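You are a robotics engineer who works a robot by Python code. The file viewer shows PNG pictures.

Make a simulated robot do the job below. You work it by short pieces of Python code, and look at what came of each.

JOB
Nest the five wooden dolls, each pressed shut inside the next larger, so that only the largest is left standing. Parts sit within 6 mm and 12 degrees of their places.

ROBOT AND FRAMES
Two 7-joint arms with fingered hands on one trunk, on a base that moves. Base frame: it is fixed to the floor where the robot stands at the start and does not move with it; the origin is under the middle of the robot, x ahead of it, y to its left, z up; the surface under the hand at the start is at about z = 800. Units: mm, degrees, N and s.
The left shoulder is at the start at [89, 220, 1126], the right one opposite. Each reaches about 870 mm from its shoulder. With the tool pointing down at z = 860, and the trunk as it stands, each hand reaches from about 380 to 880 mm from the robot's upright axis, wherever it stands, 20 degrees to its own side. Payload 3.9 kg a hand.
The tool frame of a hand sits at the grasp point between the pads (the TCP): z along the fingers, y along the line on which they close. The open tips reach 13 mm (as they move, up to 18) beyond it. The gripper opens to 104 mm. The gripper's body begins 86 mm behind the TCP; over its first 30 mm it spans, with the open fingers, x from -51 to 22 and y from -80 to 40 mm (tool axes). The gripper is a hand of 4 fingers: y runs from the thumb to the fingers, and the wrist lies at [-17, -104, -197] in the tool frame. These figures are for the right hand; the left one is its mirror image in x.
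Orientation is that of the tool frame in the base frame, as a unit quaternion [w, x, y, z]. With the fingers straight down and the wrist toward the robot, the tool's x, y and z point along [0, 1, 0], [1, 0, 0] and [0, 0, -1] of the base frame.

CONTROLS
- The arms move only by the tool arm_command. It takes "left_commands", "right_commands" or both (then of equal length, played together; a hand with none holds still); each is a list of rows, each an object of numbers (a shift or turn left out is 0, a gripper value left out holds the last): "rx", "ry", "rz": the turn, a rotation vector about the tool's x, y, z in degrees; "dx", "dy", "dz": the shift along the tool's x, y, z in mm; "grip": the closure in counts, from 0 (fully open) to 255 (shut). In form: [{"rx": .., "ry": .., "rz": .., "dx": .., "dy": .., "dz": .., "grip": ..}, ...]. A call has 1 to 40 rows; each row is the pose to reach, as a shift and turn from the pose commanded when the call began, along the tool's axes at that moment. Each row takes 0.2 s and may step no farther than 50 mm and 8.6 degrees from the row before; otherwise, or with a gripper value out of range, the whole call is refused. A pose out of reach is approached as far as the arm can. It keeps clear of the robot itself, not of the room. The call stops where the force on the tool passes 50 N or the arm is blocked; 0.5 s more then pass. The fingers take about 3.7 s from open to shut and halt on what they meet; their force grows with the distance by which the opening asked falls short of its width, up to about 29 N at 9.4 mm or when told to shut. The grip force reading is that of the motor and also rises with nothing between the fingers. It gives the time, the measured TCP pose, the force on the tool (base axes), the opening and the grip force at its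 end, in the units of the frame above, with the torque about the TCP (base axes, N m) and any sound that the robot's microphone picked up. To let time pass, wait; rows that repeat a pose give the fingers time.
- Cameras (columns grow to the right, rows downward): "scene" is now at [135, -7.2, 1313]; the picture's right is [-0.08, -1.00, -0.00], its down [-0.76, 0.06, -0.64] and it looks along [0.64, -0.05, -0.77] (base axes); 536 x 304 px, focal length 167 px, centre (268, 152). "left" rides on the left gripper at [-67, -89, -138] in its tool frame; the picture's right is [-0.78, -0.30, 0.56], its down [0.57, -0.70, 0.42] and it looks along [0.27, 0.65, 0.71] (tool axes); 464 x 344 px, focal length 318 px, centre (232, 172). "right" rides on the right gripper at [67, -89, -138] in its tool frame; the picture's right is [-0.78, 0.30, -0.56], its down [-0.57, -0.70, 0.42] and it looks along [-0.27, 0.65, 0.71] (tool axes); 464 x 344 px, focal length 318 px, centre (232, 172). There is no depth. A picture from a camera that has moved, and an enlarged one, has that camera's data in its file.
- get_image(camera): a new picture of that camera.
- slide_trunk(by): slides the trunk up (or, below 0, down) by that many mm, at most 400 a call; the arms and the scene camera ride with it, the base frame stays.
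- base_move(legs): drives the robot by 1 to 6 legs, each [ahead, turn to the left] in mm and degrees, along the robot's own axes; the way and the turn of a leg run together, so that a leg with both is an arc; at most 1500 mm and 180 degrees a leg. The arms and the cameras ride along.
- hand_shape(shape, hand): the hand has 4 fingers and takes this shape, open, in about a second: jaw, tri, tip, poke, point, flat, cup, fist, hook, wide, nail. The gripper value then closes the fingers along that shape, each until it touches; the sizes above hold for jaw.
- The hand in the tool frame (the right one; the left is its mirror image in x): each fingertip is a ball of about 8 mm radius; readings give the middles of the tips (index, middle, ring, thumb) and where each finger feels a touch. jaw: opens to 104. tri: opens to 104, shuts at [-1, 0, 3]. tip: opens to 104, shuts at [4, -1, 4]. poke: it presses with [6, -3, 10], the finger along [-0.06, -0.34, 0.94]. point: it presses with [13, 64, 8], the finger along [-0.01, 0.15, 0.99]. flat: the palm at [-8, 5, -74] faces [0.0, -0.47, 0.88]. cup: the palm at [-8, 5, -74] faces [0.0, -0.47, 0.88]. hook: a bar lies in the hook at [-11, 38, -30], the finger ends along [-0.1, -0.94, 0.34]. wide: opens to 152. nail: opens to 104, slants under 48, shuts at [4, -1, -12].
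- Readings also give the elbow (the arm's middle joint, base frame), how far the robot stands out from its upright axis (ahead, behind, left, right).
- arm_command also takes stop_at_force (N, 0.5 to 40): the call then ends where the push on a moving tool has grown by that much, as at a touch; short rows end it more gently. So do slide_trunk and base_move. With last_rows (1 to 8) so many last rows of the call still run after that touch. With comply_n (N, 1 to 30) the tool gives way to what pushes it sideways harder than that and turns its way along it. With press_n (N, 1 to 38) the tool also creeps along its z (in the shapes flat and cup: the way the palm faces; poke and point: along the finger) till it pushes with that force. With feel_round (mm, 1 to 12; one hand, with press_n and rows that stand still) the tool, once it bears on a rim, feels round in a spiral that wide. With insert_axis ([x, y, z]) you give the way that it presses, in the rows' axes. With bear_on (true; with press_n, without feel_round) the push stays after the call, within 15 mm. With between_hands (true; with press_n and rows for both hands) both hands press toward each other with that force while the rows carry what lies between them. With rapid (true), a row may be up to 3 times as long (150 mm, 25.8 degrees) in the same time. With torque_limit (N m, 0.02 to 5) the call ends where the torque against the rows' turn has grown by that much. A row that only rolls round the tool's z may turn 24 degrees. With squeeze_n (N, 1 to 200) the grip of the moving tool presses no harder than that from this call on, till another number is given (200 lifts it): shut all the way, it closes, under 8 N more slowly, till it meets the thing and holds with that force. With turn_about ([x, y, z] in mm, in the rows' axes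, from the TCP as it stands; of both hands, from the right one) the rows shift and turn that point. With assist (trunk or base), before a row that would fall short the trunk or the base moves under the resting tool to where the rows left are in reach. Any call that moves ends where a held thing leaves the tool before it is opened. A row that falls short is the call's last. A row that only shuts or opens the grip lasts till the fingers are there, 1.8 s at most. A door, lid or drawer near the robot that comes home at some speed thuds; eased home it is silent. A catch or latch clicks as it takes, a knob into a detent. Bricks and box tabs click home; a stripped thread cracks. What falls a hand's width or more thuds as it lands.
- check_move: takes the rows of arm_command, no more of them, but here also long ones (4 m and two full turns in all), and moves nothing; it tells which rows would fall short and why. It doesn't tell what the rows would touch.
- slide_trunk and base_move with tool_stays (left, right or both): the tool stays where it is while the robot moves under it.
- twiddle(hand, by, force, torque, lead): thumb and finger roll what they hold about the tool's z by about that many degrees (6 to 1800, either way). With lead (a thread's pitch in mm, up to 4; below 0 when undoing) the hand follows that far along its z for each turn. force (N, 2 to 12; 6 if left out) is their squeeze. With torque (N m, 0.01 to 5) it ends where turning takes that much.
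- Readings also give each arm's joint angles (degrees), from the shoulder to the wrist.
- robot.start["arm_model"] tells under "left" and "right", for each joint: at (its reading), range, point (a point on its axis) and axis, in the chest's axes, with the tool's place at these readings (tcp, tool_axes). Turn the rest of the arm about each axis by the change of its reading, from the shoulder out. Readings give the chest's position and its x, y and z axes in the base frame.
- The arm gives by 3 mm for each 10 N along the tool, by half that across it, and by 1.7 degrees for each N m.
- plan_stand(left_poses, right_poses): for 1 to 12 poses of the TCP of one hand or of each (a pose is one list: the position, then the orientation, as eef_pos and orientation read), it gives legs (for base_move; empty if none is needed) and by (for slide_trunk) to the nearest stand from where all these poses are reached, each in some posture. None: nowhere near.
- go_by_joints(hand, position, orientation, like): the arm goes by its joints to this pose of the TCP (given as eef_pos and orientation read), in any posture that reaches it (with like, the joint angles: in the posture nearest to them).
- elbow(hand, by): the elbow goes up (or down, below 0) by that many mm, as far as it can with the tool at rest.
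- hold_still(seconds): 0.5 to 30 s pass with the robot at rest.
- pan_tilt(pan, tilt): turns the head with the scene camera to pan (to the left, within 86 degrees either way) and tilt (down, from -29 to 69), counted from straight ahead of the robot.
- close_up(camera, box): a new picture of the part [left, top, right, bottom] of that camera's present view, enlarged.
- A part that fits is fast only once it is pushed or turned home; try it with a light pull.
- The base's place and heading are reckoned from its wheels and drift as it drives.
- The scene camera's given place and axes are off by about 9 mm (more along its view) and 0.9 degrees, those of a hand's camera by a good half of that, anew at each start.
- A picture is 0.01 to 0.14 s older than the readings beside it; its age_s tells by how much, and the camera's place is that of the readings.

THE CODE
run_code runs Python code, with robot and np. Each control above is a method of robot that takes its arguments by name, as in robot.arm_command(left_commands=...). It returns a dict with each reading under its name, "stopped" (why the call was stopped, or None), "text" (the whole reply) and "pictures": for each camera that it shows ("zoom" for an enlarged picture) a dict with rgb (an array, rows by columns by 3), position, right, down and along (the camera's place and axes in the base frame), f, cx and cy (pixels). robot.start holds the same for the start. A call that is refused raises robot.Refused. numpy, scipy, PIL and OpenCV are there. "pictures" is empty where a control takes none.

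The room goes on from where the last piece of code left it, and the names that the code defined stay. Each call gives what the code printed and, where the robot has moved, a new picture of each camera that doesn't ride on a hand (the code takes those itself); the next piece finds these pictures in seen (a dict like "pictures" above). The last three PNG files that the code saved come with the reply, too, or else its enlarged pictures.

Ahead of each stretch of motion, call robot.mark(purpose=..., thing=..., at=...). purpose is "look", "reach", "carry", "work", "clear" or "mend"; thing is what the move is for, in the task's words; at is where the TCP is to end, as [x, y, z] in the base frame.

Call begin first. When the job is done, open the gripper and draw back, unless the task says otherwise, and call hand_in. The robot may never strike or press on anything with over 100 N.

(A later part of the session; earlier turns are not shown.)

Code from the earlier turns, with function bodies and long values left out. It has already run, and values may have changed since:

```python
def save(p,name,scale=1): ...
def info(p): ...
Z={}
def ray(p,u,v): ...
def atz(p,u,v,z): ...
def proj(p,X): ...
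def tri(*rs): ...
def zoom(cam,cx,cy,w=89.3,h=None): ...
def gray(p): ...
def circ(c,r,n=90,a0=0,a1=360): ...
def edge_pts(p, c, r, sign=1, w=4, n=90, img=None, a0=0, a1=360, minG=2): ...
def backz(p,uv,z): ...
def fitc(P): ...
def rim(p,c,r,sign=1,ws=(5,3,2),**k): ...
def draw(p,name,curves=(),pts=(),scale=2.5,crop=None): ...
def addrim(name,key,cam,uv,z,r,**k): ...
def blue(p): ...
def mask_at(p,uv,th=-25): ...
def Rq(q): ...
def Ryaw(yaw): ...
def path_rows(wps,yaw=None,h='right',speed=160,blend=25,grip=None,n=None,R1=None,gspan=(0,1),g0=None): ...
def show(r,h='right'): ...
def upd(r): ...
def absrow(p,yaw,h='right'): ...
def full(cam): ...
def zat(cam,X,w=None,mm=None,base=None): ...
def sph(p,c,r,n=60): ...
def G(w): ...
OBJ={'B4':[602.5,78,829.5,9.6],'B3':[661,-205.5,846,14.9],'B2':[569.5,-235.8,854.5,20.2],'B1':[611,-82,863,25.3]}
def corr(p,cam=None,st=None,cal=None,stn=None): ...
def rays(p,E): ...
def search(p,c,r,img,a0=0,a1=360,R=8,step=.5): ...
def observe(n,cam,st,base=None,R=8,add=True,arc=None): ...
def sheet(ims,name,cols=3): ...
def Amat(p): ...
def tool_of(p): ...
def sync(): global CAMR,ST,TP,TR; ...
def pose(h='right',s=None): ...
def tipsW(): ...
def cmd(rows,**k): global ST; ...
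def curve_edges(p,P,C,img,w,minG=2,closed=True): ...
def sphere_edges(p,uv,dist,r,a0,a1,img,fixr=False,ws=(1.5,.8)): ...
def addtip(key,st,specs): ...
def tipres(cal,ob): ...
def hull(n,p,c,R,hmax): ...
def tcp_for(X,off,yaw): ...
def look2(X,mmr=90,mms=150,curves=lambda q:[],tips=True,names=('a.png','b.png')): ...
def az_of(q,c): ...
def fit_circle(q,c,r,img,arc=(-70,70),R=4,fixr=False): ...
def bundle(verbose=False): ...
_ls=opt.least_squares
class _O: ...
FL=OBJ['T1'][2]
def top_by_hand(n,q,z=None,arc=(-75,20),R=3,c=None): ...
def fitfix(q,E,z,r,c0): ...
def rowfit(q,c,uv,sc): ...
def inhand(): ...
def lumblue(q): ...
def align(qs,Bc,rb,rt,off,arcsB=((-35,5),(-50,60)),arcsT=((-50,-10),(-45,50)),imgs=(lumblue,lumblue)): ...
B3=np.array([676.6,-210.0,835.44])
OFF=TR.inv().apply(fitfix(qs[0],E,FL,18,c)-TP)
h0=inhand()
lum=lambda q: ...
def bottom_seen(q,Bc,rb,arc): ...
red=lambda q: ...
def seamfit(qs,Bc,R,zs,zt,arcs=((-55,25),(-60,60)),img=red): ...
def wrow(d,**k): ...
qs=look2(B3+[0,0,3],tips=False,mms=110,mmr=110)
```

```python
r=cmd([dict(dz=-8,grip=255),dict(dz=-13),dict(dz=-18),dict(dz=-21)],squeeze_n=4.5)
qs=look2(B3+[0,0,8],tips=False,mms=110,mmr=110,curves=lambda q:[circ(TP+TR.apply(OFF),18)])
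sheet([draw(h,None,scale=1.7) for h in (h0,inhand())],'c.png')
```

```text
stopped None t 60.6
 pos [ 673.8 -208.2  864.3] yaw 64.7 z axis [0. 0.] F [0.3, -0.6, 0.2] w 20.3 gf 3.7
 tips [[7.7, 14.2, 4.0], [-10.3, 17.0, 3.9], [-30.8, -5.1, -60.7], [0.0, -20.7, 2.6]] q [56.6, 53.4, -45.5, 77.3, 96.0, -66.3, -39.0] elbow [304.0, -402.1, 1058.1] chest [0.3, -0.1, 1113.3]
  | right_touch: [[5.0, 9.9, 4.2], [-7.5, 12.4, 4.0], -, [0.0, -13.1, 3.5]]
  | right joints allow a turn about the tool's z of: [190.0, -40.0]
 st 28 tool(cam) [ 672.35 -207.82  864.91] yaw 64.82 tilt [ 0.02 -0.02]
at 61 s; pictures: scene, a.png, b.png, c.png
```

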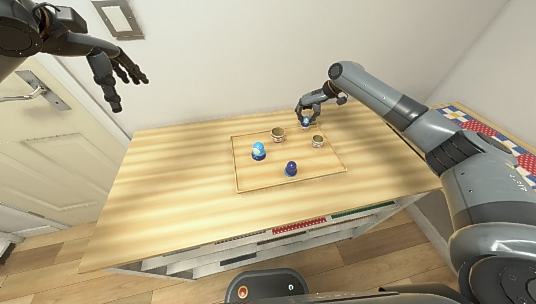

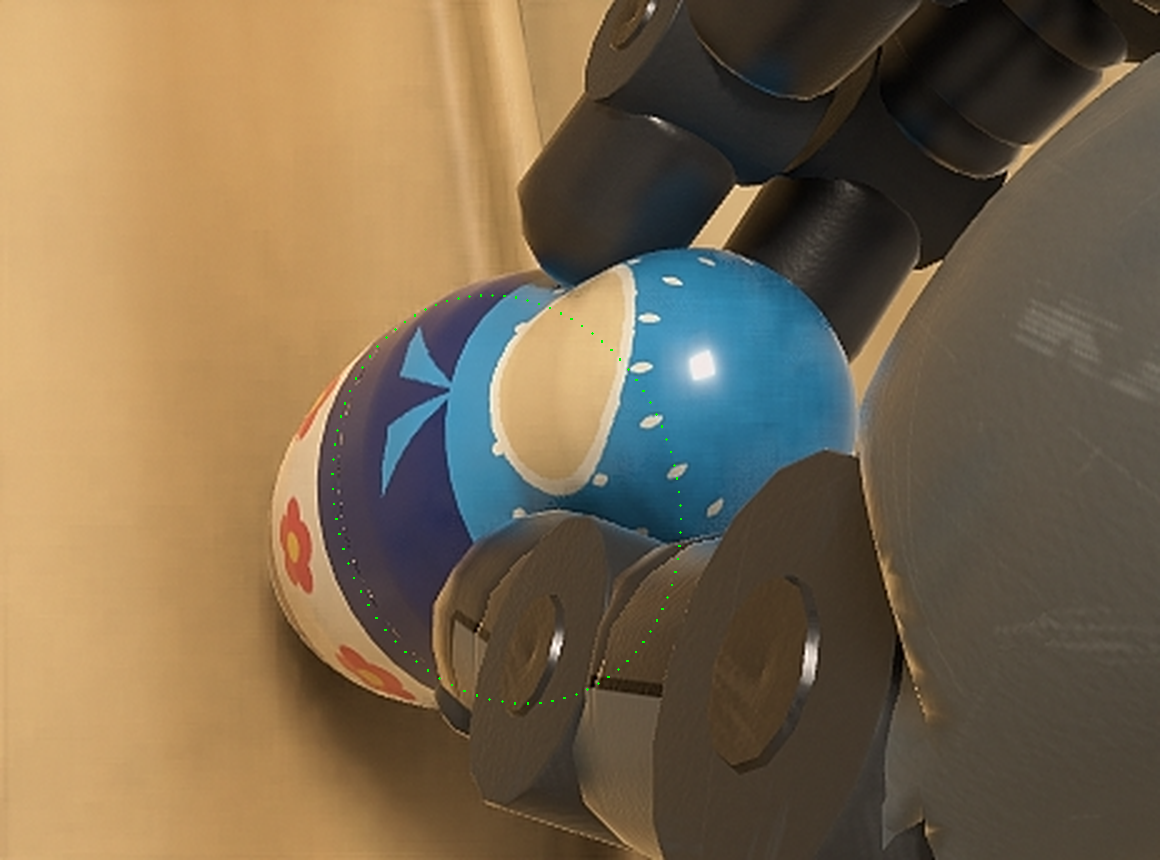

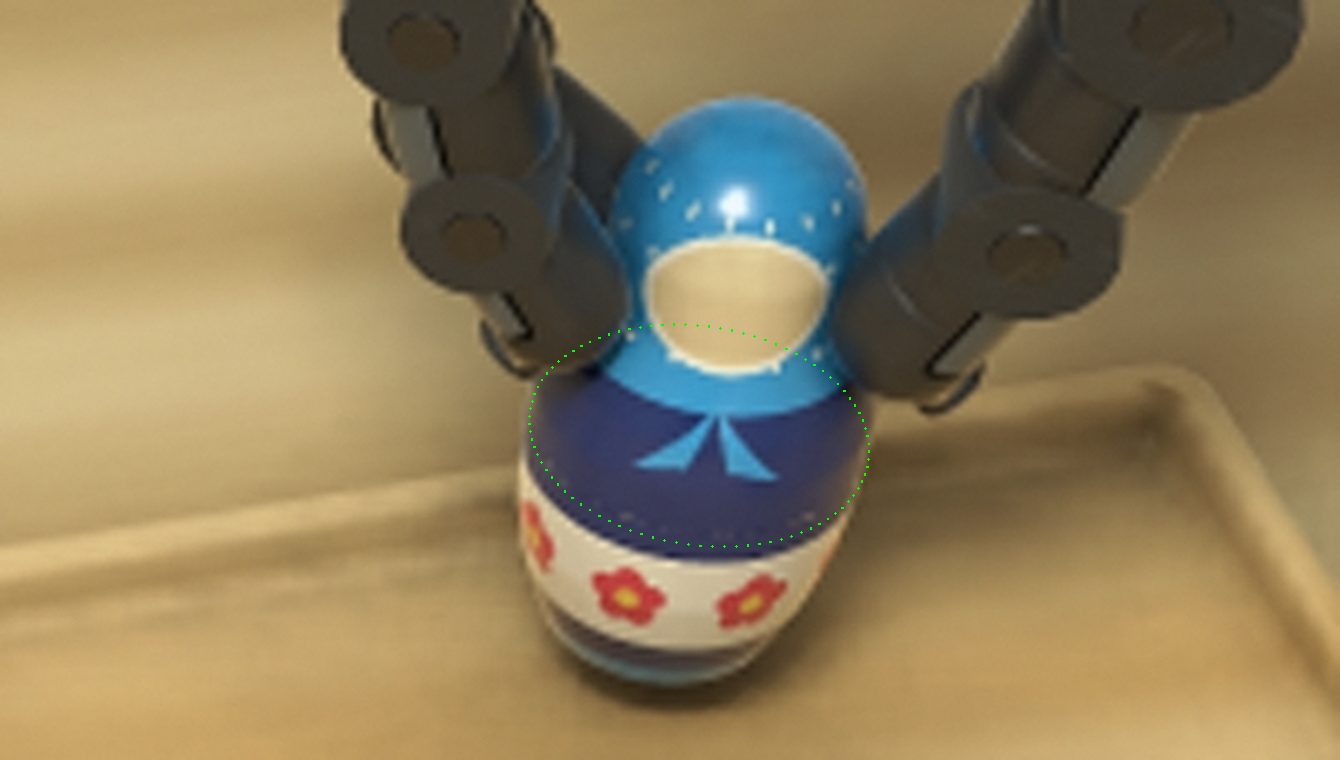

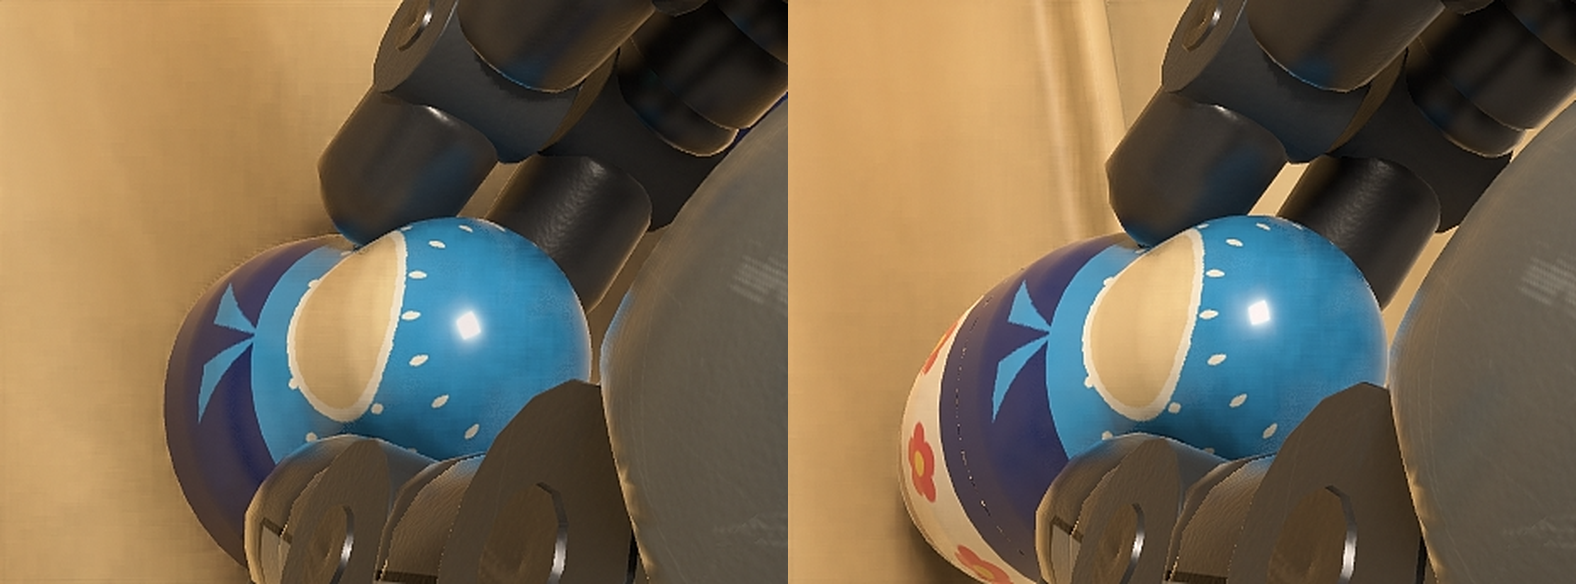

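```python
B2=OBJ['B2'][:3].copy()
OFF=np.array([-2.8,-1.1,24.0])
tg=tcp_for([B2[0],B2[1],852+25],OFF,65);print(tg)
robot.mark(purpose='carry',thing='middle doll',at=[float(tg[0]),float(tg[1]),858.5])
r=cmd(path_rows([[TP[0]-10,TP[1]-3,918],[tg[0],tg[1],920],tg],yaw=65,speed=130,blend=30))
qs=look2(B2+[0,0,16],curves=lambda q:[circ(B2,20.49),circ(TP+TR.apply(OFF),18)],tips=False,mmr=130)
m1=bottom_seen(qs[0],B2,20.49,(-90,70));m2=bottom_seen(qs[1],B2,20.49,(-90,90))
```

```text
[ 578.57 -236.93  901.  ]
stopped None t 63.1
 pos [ 579.9 -236.8  901.4] yaw 64.7 z axis [0. 0.] F [-0.2, 0.4, -0.9] w 17.8 gf 3.2
 tips [[7.7, 14.2, 4.0], [-10.3, 17.0, 3.9], [-29.7, -5.8, -59.7], [0.0, -20.7, 2.6]] q [44.6, 73.4, -38.3, 104.4, 101.9, -63.5, -31.2] elbow [223.0, -472.0, 1086.9] chest [0.4, -1.2, 1115.9]
  | right_touch: [[5.0, 9.9, 4.1], [-7.8, 12.1, 3.7], -, [-0.1, -12.8, 4.2]]
  | right joints allow a turn about the tool's z of: [180.0, -150.0]
 st 29 tool(cam) [ 577.64 -237.12  902.51] yaw 64.87 tilt [-0.05 -0.02]
right bottom [ 579.03 -238.68  844.04] r 20.6 (np.int64(90), 90, 0.03) move [ -0.66   0.63 -34.47]
scene bottom [ 580.75 -239.11  844.04] r 20.4 (np.int64(90), 90, 0.04) move [  1.06   0.2  -34.47]
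at 63 s; pictures: scene, a.png, b.png
```

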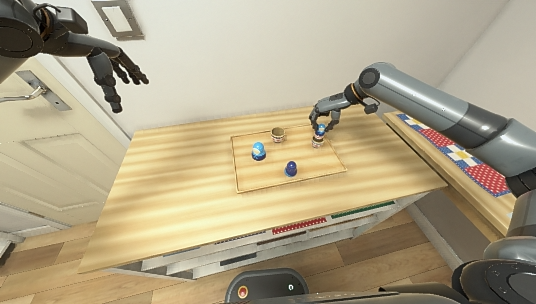

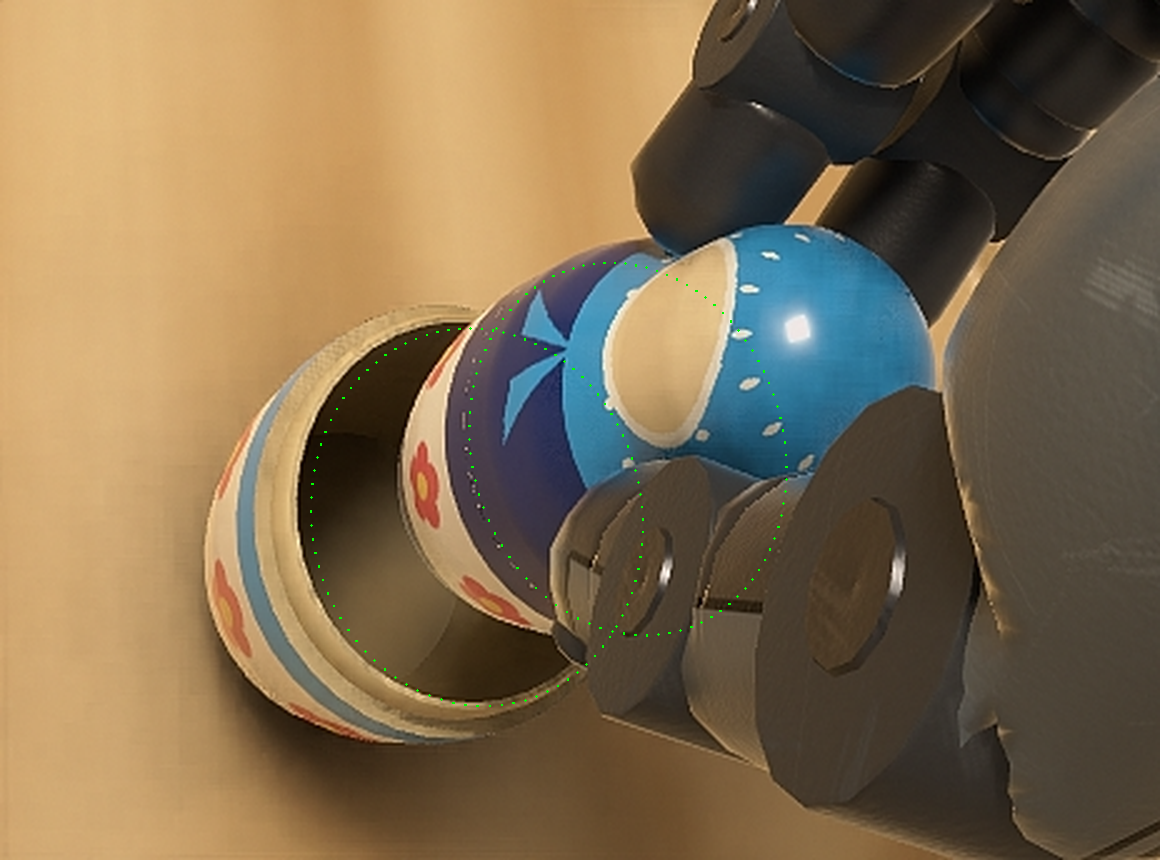

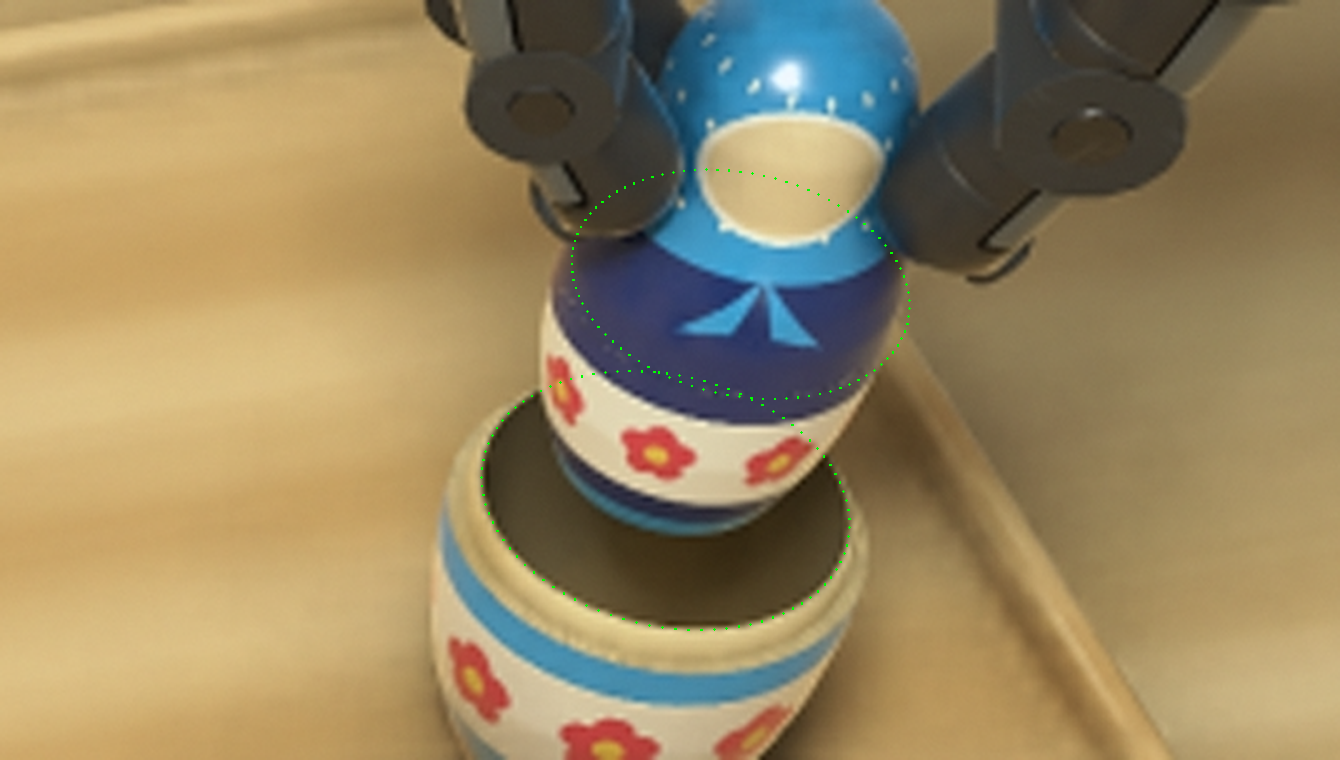

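```python
p0=TP.copy()
r=cmd(path_rows([p0+[-.5,-.4,-6],[p0[0]-.5,p0[1]-.4,858.6]],speed=40,blend=3),stop_at_force=2.5)
qs=look2(B2+[0,0,3],curves=lambda q:[circ(B2,20.49)],tips=False,mmr=130)
```

```text
stopped stopped in row 9 (right hand): the force on the tool changed by as much as was asked; the commanded pose now lies on the row's line, as far along as the tool got t 66.0
 pos [ 579.3 -238.1  859.5] yaw 64.7 z axis [ 0.1 -0. ] F [-0.9, 0.4, 1.1] w 18.3 gf 3.8
 tips [[7.7, 14.2, 4.0], [-10.3, 17.0, 3.9], [-29.7, -5.8, -59.7], [-1.6, -20.1, 2.7]] q [41.4, 71.3, -40.1, 103.4, 99.0, -60.1, -33.0] elbow [223.9, -472.6, 1070.2] chest [0.1, -1.1, 1115.8]
  | right_touch: [[5.5, 10.4, 4.0], [-7.9, 11.9, 5.0], -, [-1.2, -13.4, 2.8]]
  | right joints allow a turn about the tool's z of: [180.0, -150.0]
  | stopped in row 9 (right hand): the force on the tool changed by as much as was asked; the commanded pose now lies on the row's line, as far along as the tool got
 st 30 tool(cam) [ 578.76 -238.14  860.29] yaw 64.79 tilt [ 0.14 -0.05]
at 66 s; pictures: scene, a.png, b.png
```

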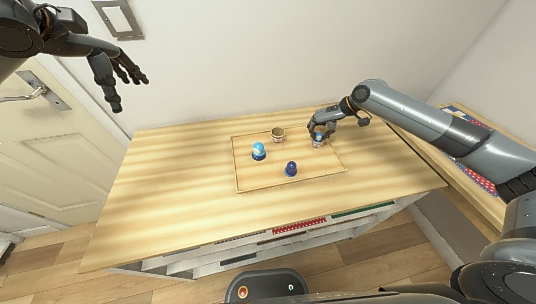

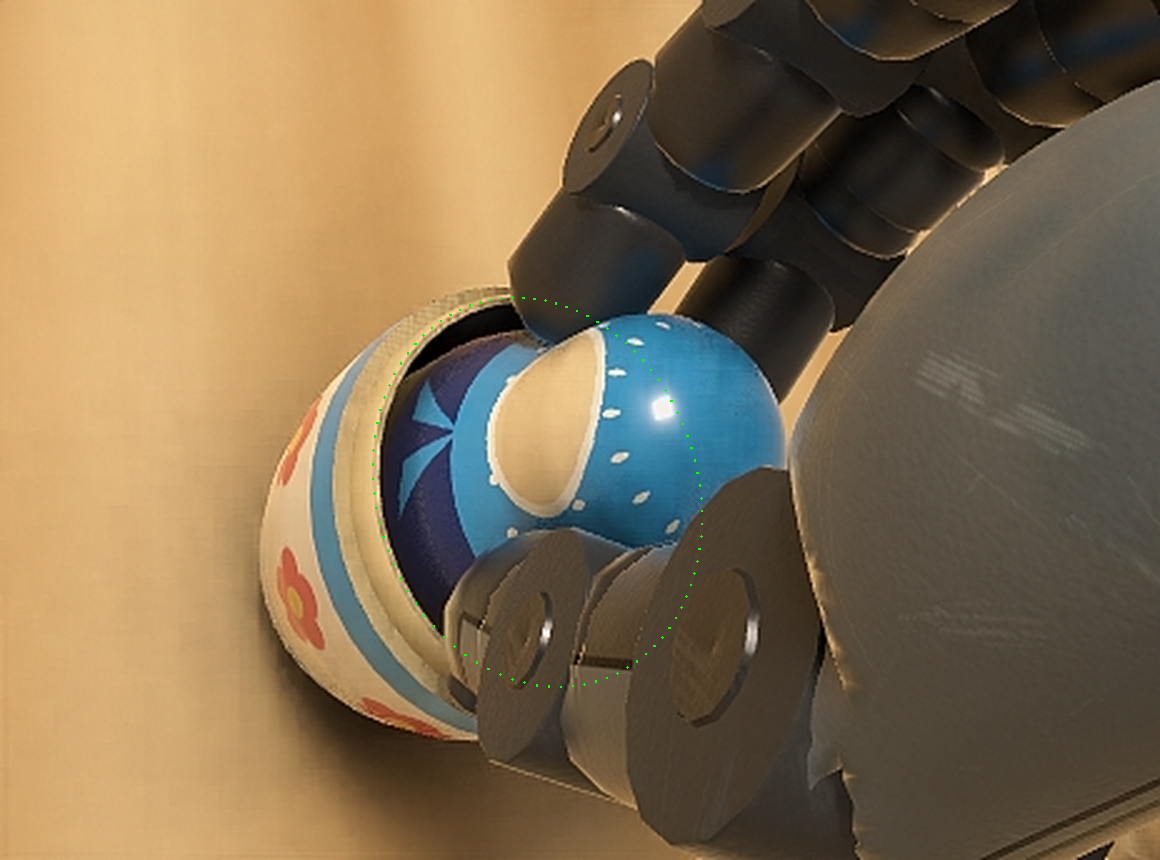

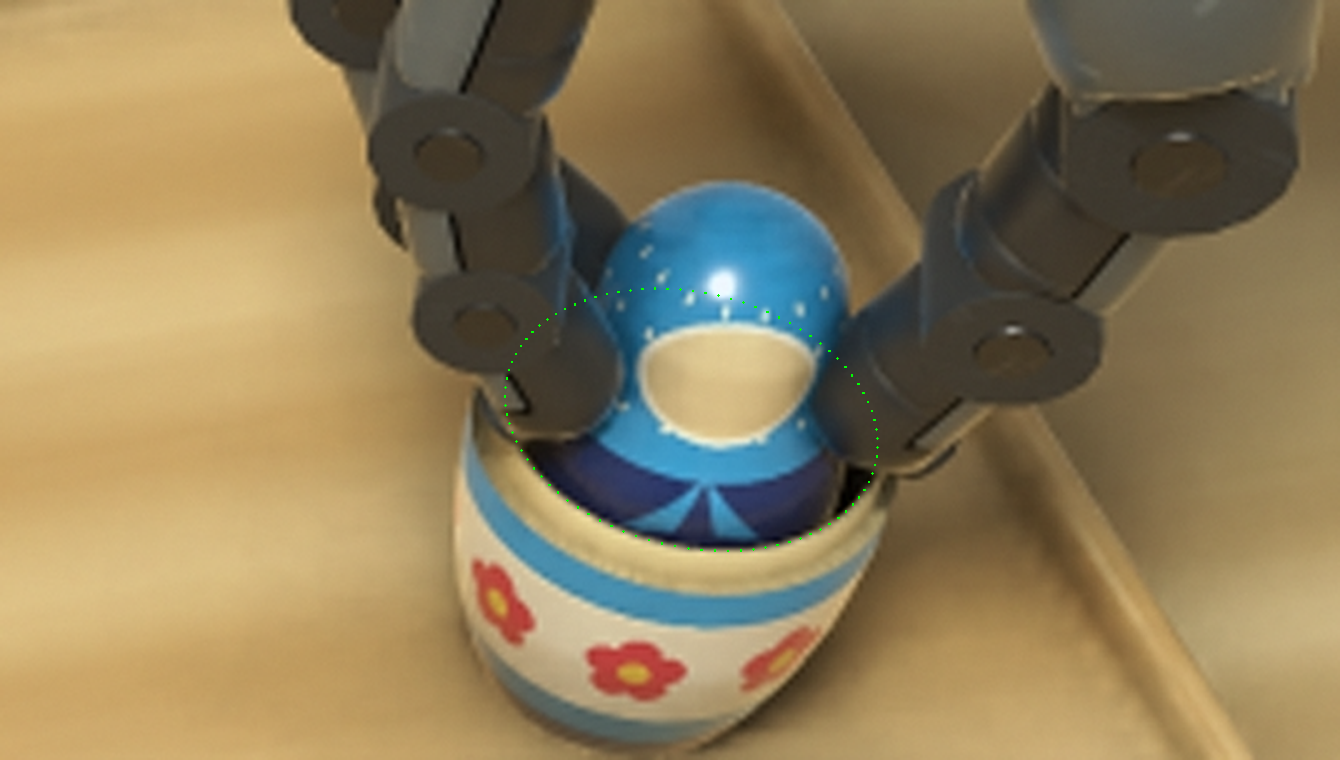

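```python
robot.mark(purpose='clear',thing='middle doll',at=[579,-238,900])
r=cmd([dict(grip=G(29)),dict(dz=-2,grip=G(38)),dict(dz=-8,grip=G(44)),dict(dz=-20,grip=G(51)),dict(dz=-33),dict(dz=-41)])
qs=look2(B2+[0,0,6],tips=False,mmr=130,names=('c.png','d.png'))
sheet([draw(q,None,scale=1.6) for q in qs],'c.png')
c,r_,E,qq=fit_circle(qs[1],B2,20.49,gray(qs[1]),arc=(-90,90));print('B2 scene',c,r_);B2=c
T2=OBJ['T2'][:3].copy()
tg=tcp_for(T2+[0,0,27.5],[-2,-.5,3.7],62);print(tg)
robot.mark(purpose='reach',thing='top of the second largest doll',at=[float(v) for v in tg])
r=cmd(path_rows([[tg[0],tg[1],900],tg+[0,0,1]],yaw=62,speed=170,blend=35))
qs=look2(T2+[0,0,20],curves=lambda q:[circ(T2,23.49)],mmr=130)
print('in tool',TR.inv().apply(T2+[0,0,27.5]-TP));c,r_,E=top_by_hand('T2',qs[0],arc=(-65,5));print(TR.inv().apply(fitfix(qs[0],E,FL,23.5,c)-TP))
```

```text
stopped None t 68.5
 pos [ 580.  -236.   899.4] yaw 64.7 z axis [0. 0.] F [-0.2, 0.8, 1.0] w 49.3 gf 0.0
 tips [[9.8, 32.7, 4.2], [-10.2, 32.5, 4.5], [-29.4, -6.2, -54.5], [-0.2, -33.8, 2.9]] q [43.8, 73.1, -37.6, 104.6, 101.3, -63.7, -31.0] elbow [223.8, -471.2, 1082.1] chest [0.3, -1.3, 1115.9]
  | right joints allow a turn about the tool's z of: [180.0, -150.0]
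 st 31 tool(cam) [ 577.8  -236.57  900.41] yaw 64.82 tilt [ 0.08 -0.04]
B2 scene [ 580.94 -239.25  844.04] 20.425376720068495
[ 461.23 -113.58  837.35]
stopped None t 71.0
 pos [ 462.9 -113.8  838.5] yaw 62.1 z axis [-0.1  0.1] F [-0.8, 0.0, 0.4] w 49.3 gf 0.1
 tips [[9.8, 32.7, 4.2], [-10.2, 32.5, 4.5], [-29.4, -6.2, -54.5], [-0.2, -33.8, 2.9]] q [34.9, 74.2, -47.9, 133.9, 71.3, -50.2, 2.6] elbow [201.4, -479.7, 1062.4] chest [-0.7, 0.8, 1114.5]
  | right joints allow a turn about the tool's z of: [140.0, -190.0]
 st 32 tool(cam) [ 461.89 -114.07  838.92] yaw 62.26 tilt [-0.02  0.06]
in tool [-1.2  -0.39  5.27]
T2 seen at [ 463.01 -114.56  806.15] r 23.46 (np.int64(90), 90, 0.03) in tool [-1.25  0.06 32.77]
[-1.29  0.08 32.77]
at 71 s; pictures: scene, c.png, a.png, b.png
```

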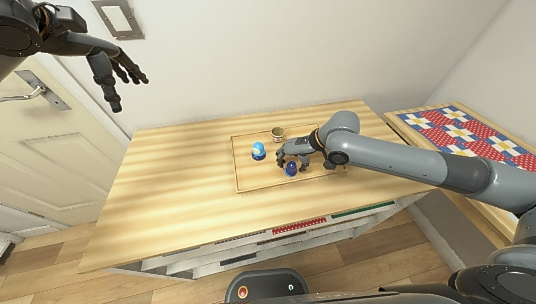

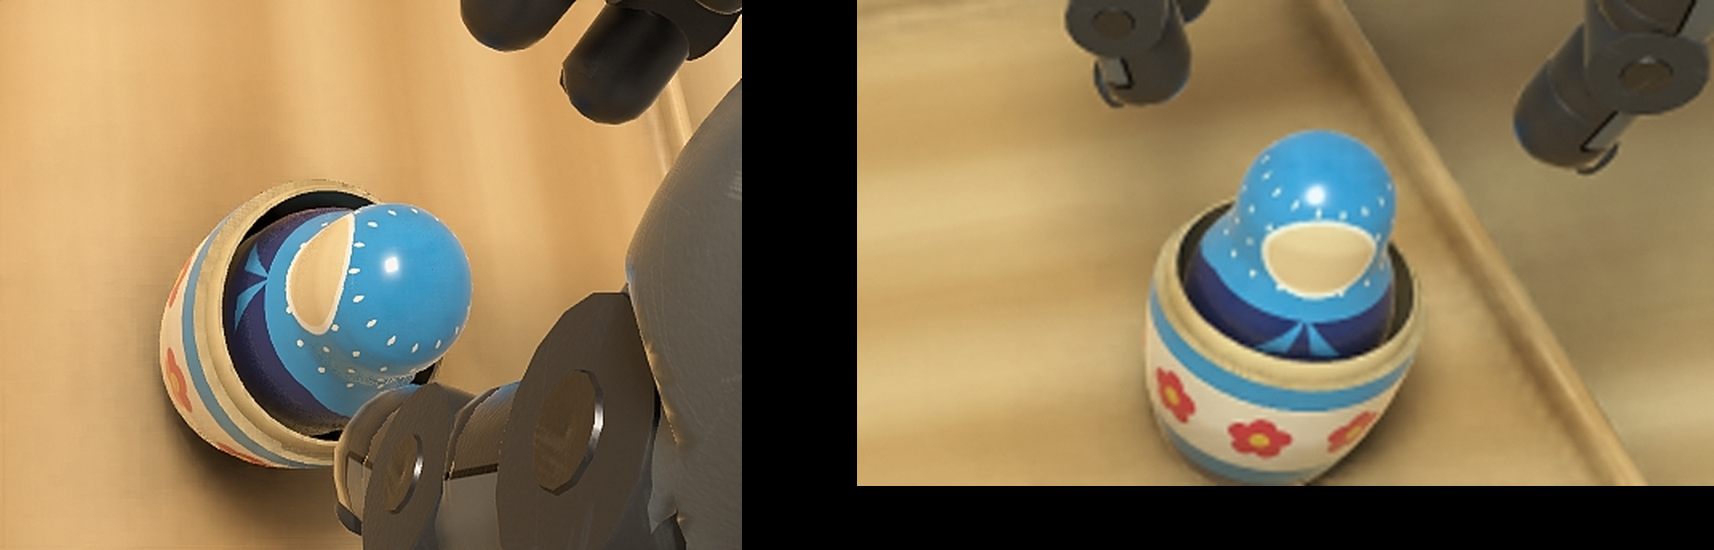

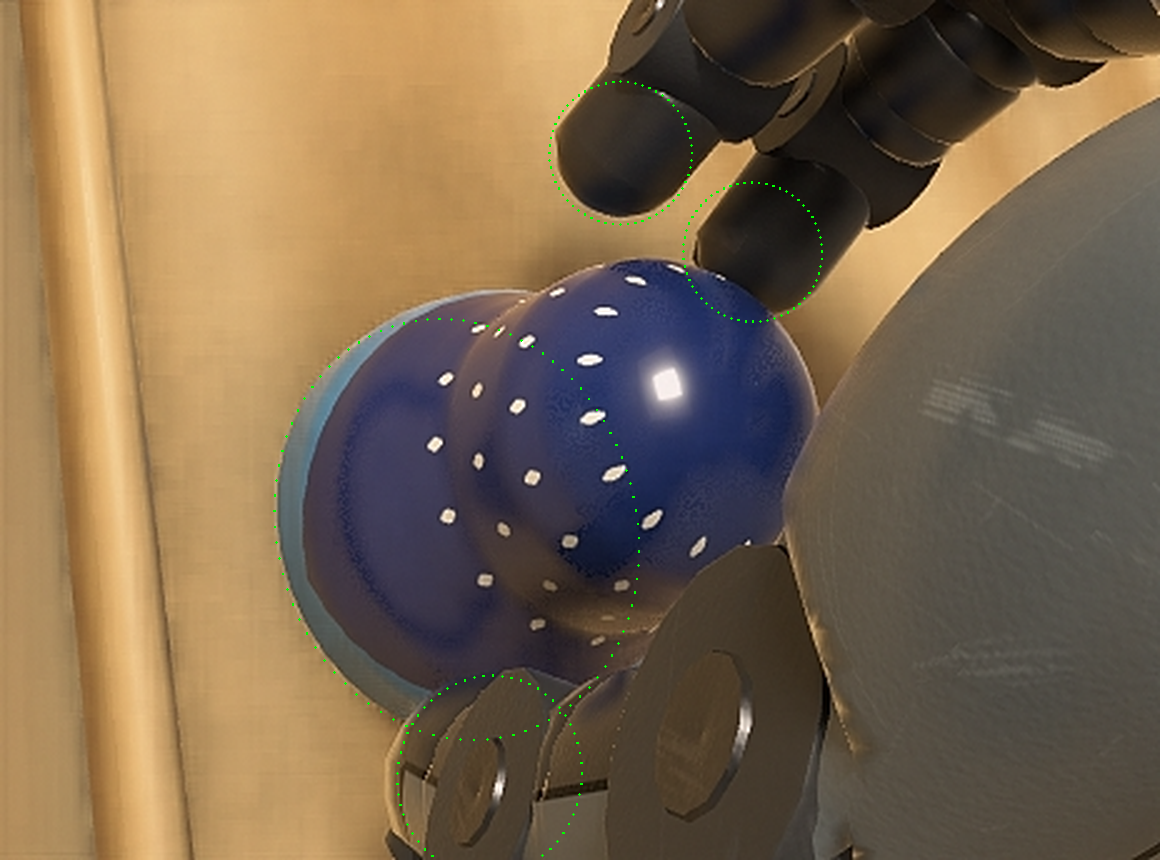

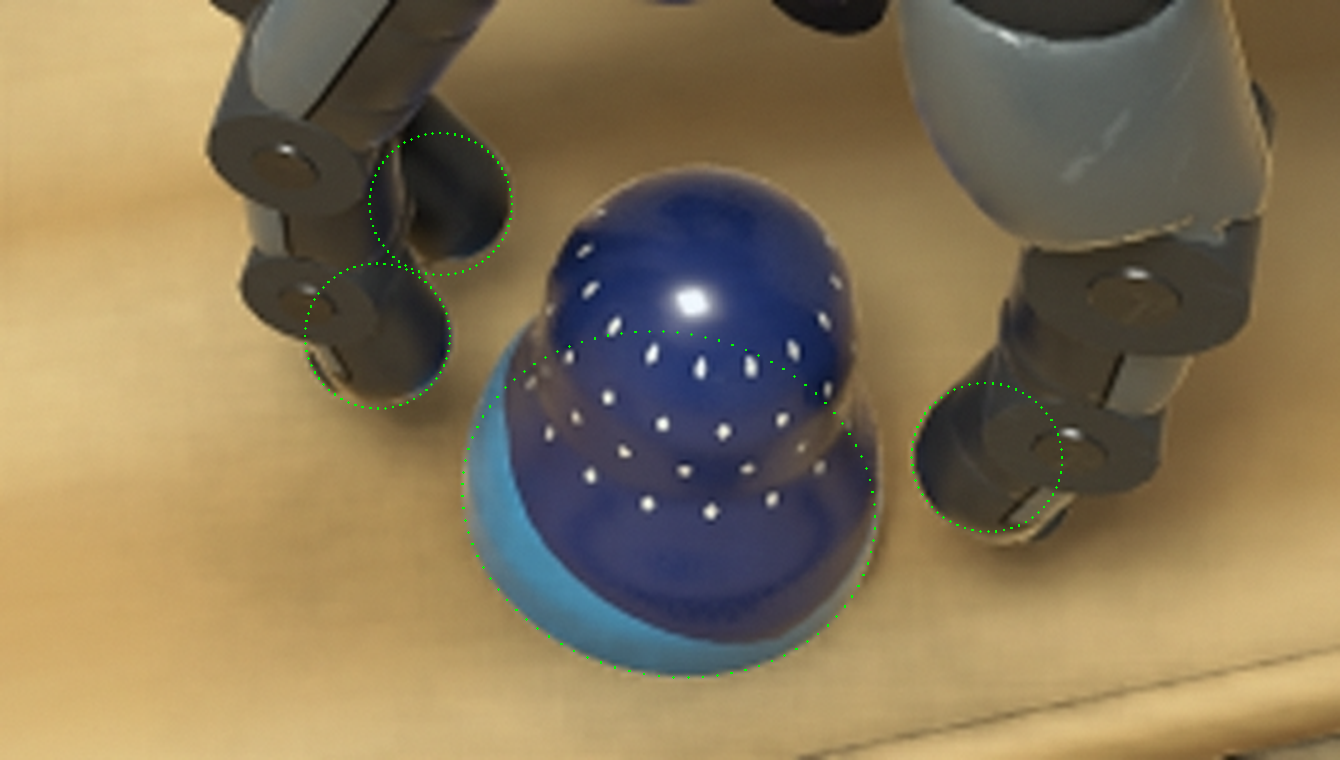

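```python
d=dict(dx=.5,dy=.4,dz=1.6)
r=cmd([dict(d,grip=G(42)),dict(d,grip=255)],squeeze_n=5)
qs=look2(T2+[0,0,20],curves=lambda q:[circ(T2,23.49)],mmr=130)
c,r_,E=top_by_hand('T2',qs[0],arc=(-60,10),c=T2);OFF=TR.inv().apply(fitfix(qs[0],E,FL,23.5,c)-TP);print(OFF)
h0=inhand()
```

```text
stopped None t 72.9
 pos [ 463.4 -113.8  837.6] yaw 62.1 z axis [0. 0.] F [0.1, -0.4, 0.4] w 26.4 gf 3.1
 tips [[10.1, 20.0, 3.5], [-11.3, 20.5, 4.2], [-29.2, -6.6, -56.6], [0.2, -23.8, 3.4]] q [34.8, 74.0, -48.0, 133.8, 71.1, -50.1, 2.5] elbow [200.5, -481.9, 1058.5] chest [-0.9, 0.8, 1114.5]
  | right_touch: [[4.6, 15.1, 4.1], [-8.1, 14.9, 5.9], -, [0.1, -17.0, 3.0]]
  | right joints allow a turn about the tool's z of: [140.0, -190.0]
 st 33 tool(cam) [ 462.46 -114.56  838.73] yaw 62.23 tilt [0.09 0.09]
T2 seen at [ 463.42 -115.59  806.15] r 23.80 (np.int64(90), 90, 0.03) in tool [-1.31 -0.53 32.58]
[-1.03 -0.66 32.57]
at 73 s; pictures: scene, a.png, b.png
```

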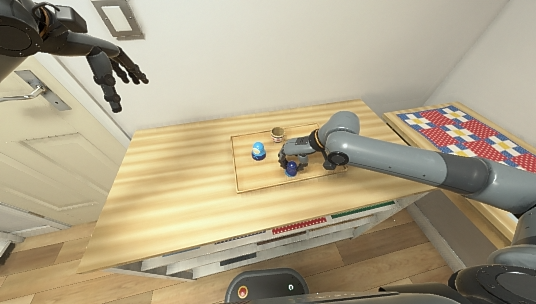

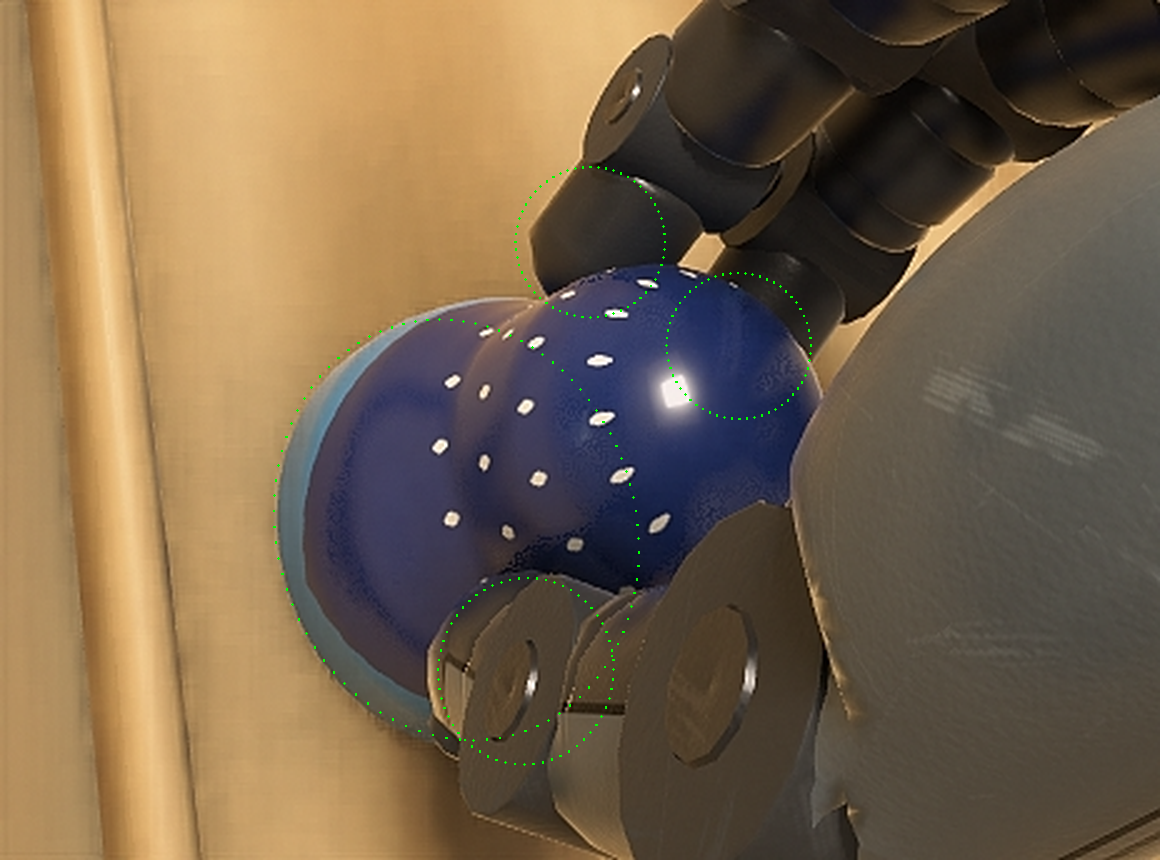

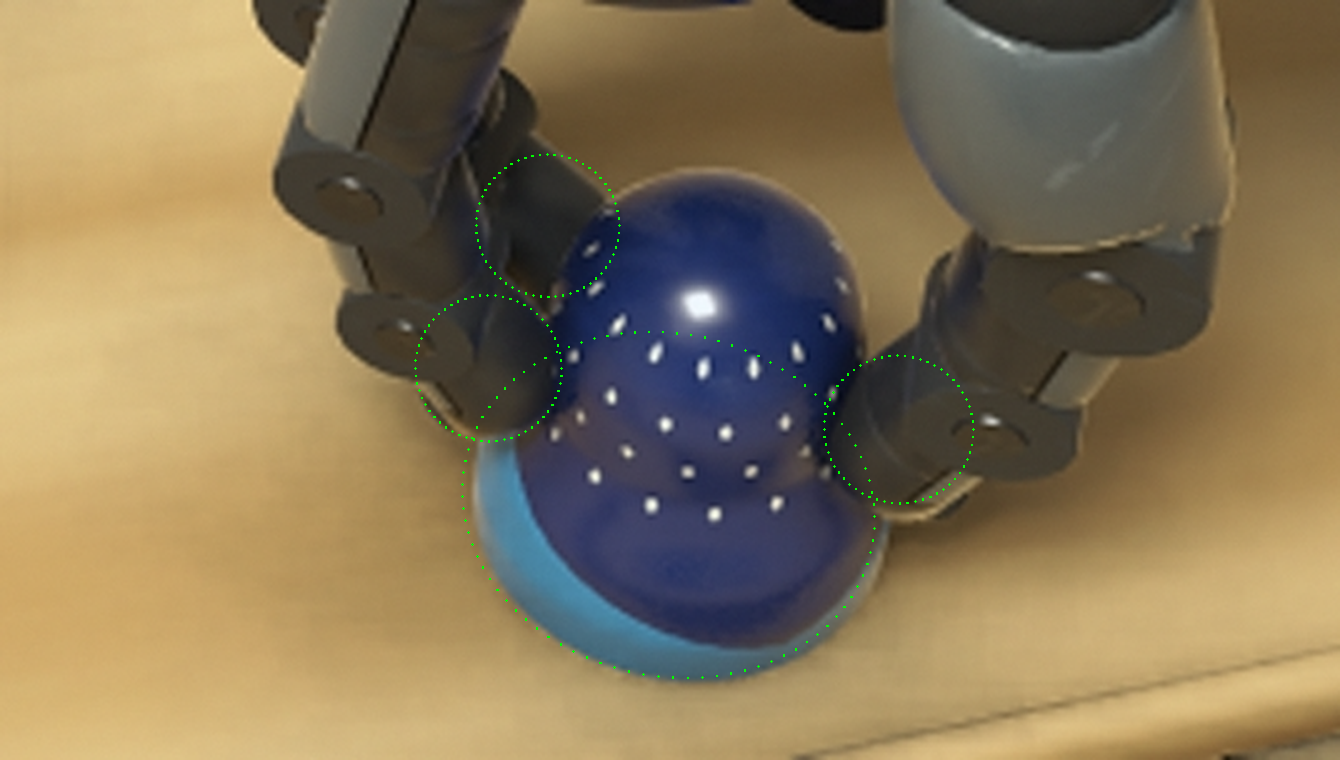

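```python
tg=tcp_for([B2[0],B2[1],849],OFF,65);print(tg)
robot.mark(purpose='carry',thing='top of the second largest doll',at=[float(tg[0]),float(tg[1]),872.0])
r=cmd(path_rows([[TP[0]+5,TP[1]-5,925],[tg[0],tg[1],945],tg],yaw=65,speed=140,blend=32))
qs=look2(B2+[0,0,8],curves=lambda q:[circ(B2-[0,0,4.4],23.5),circ(TP+TR.apply(OFF),23.5)],tips=False,mmr=130)
```

```text
[ 580.29 -238.22  881.57]
stopped None t 76.5
 pos [ 579.7 -236.1  876.9] yaw 64.7 z axis [-0.3 -0.2] F [0.4, 0.7, -0.6] w 25.7 gf 4.9
 tips [[10.1, 20.0, 3.5], [-11.3, 20.5, 4.2], [-29.8, -4.6, -62.3], [0.2, -23.8, 3.4]] q [42.5, 71.7, -38.7, 103.6, 99.8, -62.3, -32.1] elbow [225.0, -471.5, 1074.7] chest [-0.3, -0.8, 1115.8]
  | right_touch: [[5.3, 15.5, 4.0], [-8.2, 15.6, 7.3], -, [0.2, -18.0, 3.8]]
  | right joints allow a turn about the tool's z of: [180.0, -150.0]
 st 34 tool(cam) [ 579.52 -237.01  877.36] yaw 64.90 tilt [-0.17 -0.16]
at 76 s; pictures: scene, a.png, b.png
```

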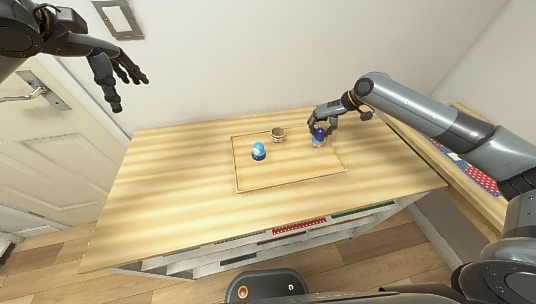

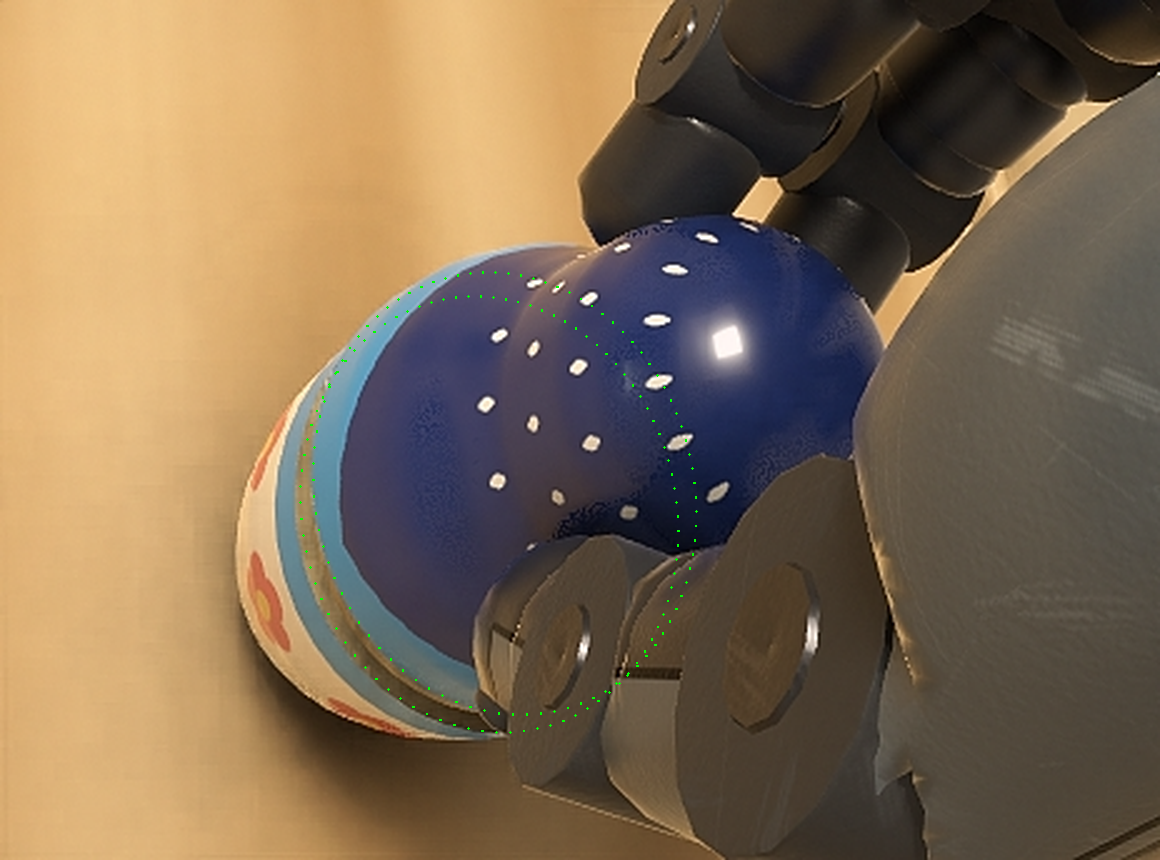

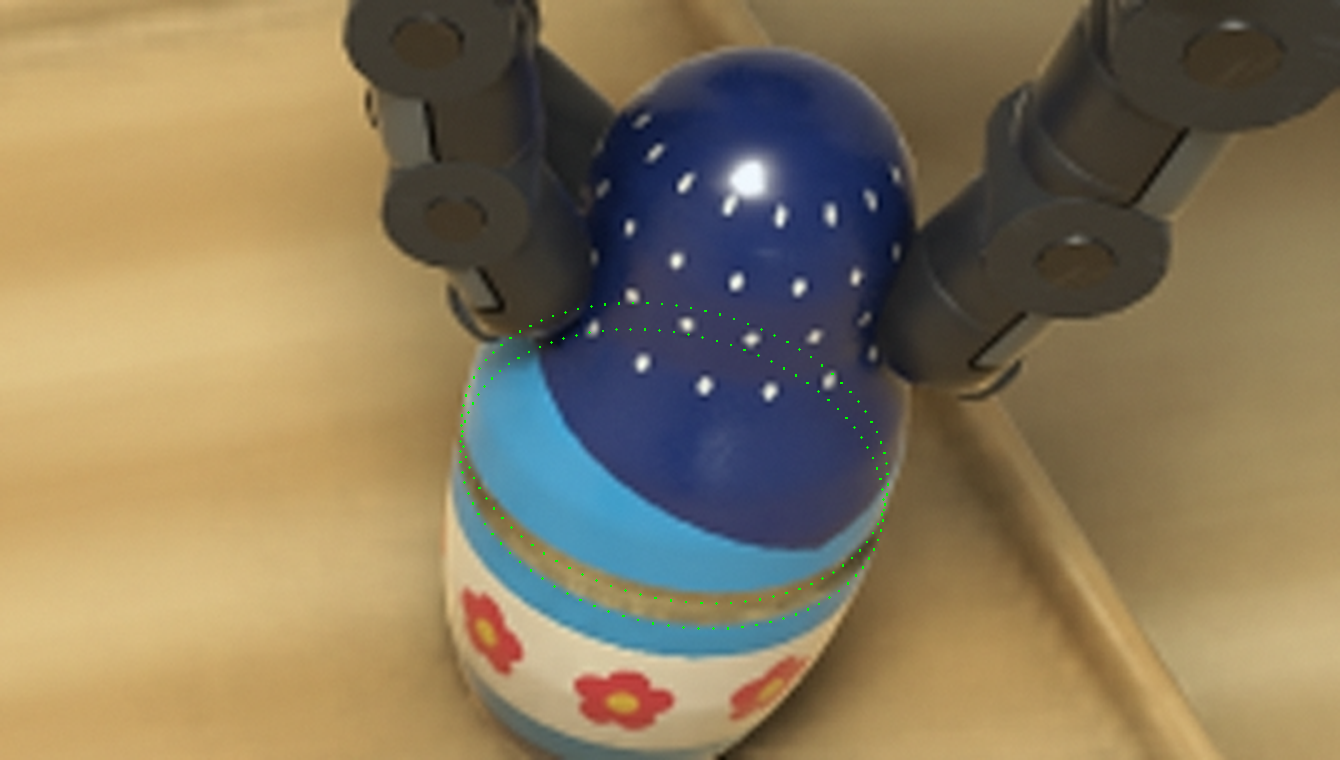

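```python
rb=lambda q:-blue(q)
for zt in (844.5,846,845.2):
    print(zt);mv=seamfit(qs,B2,23.5,839.5,zt,arcs=((-50,35),(-60,55)),img=rb)
sheet([draw(h,None,scale=1.7) for h in (h0,inhand())],'c.png')
```

```text
844.5
right bottom [ 580.37 -239.21  839.5 ] top [ 580.02 -238.1   844.5 ] move [ 0.35 -1.11 -5.  ] r 23.8 24.0 top in tool [-0.97 -0.65 32.86]
scene bottom [ 581.51 -239.42  839.5 ] top [ 581.85 -238.88  844.5 ] move [-0.34 -0.55 -5.  ] r 23.5 24.1 top in tool [-2.95 -0.57 32.86]
846
right bottom [ 580.37 -239.21  839.5 ] top [ 579.4  -238.42  846.  ] move [ 0.96 -0.79 -6.5 ] r 23.8 23.7 top in tool [-0.55 -1.2  31.37]
scene bottom [ 581.51 -239.42  839.5 ] top [ 580.5  -238.19  846.  ] move [ 1.01 -1.23 -6.5 ] r 23.5 24.0 top in tool [-1.45 -0.53 31.36]
845.2
right bottom [ 580.37 -239.21  839.5 ] top [ 579.73 -238.25  845.2 ] move [ 0.63 -0.96 -5.7 ] r 23.8 23.9 top in tool [-0.77 -0.91 32.16]
scene bottom [ 581.51 -239.42  839.5 ] top [ 581.22 -238.56  845.2 ] move [ 0.29 -0.87 -5.7 ] r 23.5 24.0 top in tool [-2.25 -0.55 32.16]
at 76 s; pictures: e.png, c.png
```

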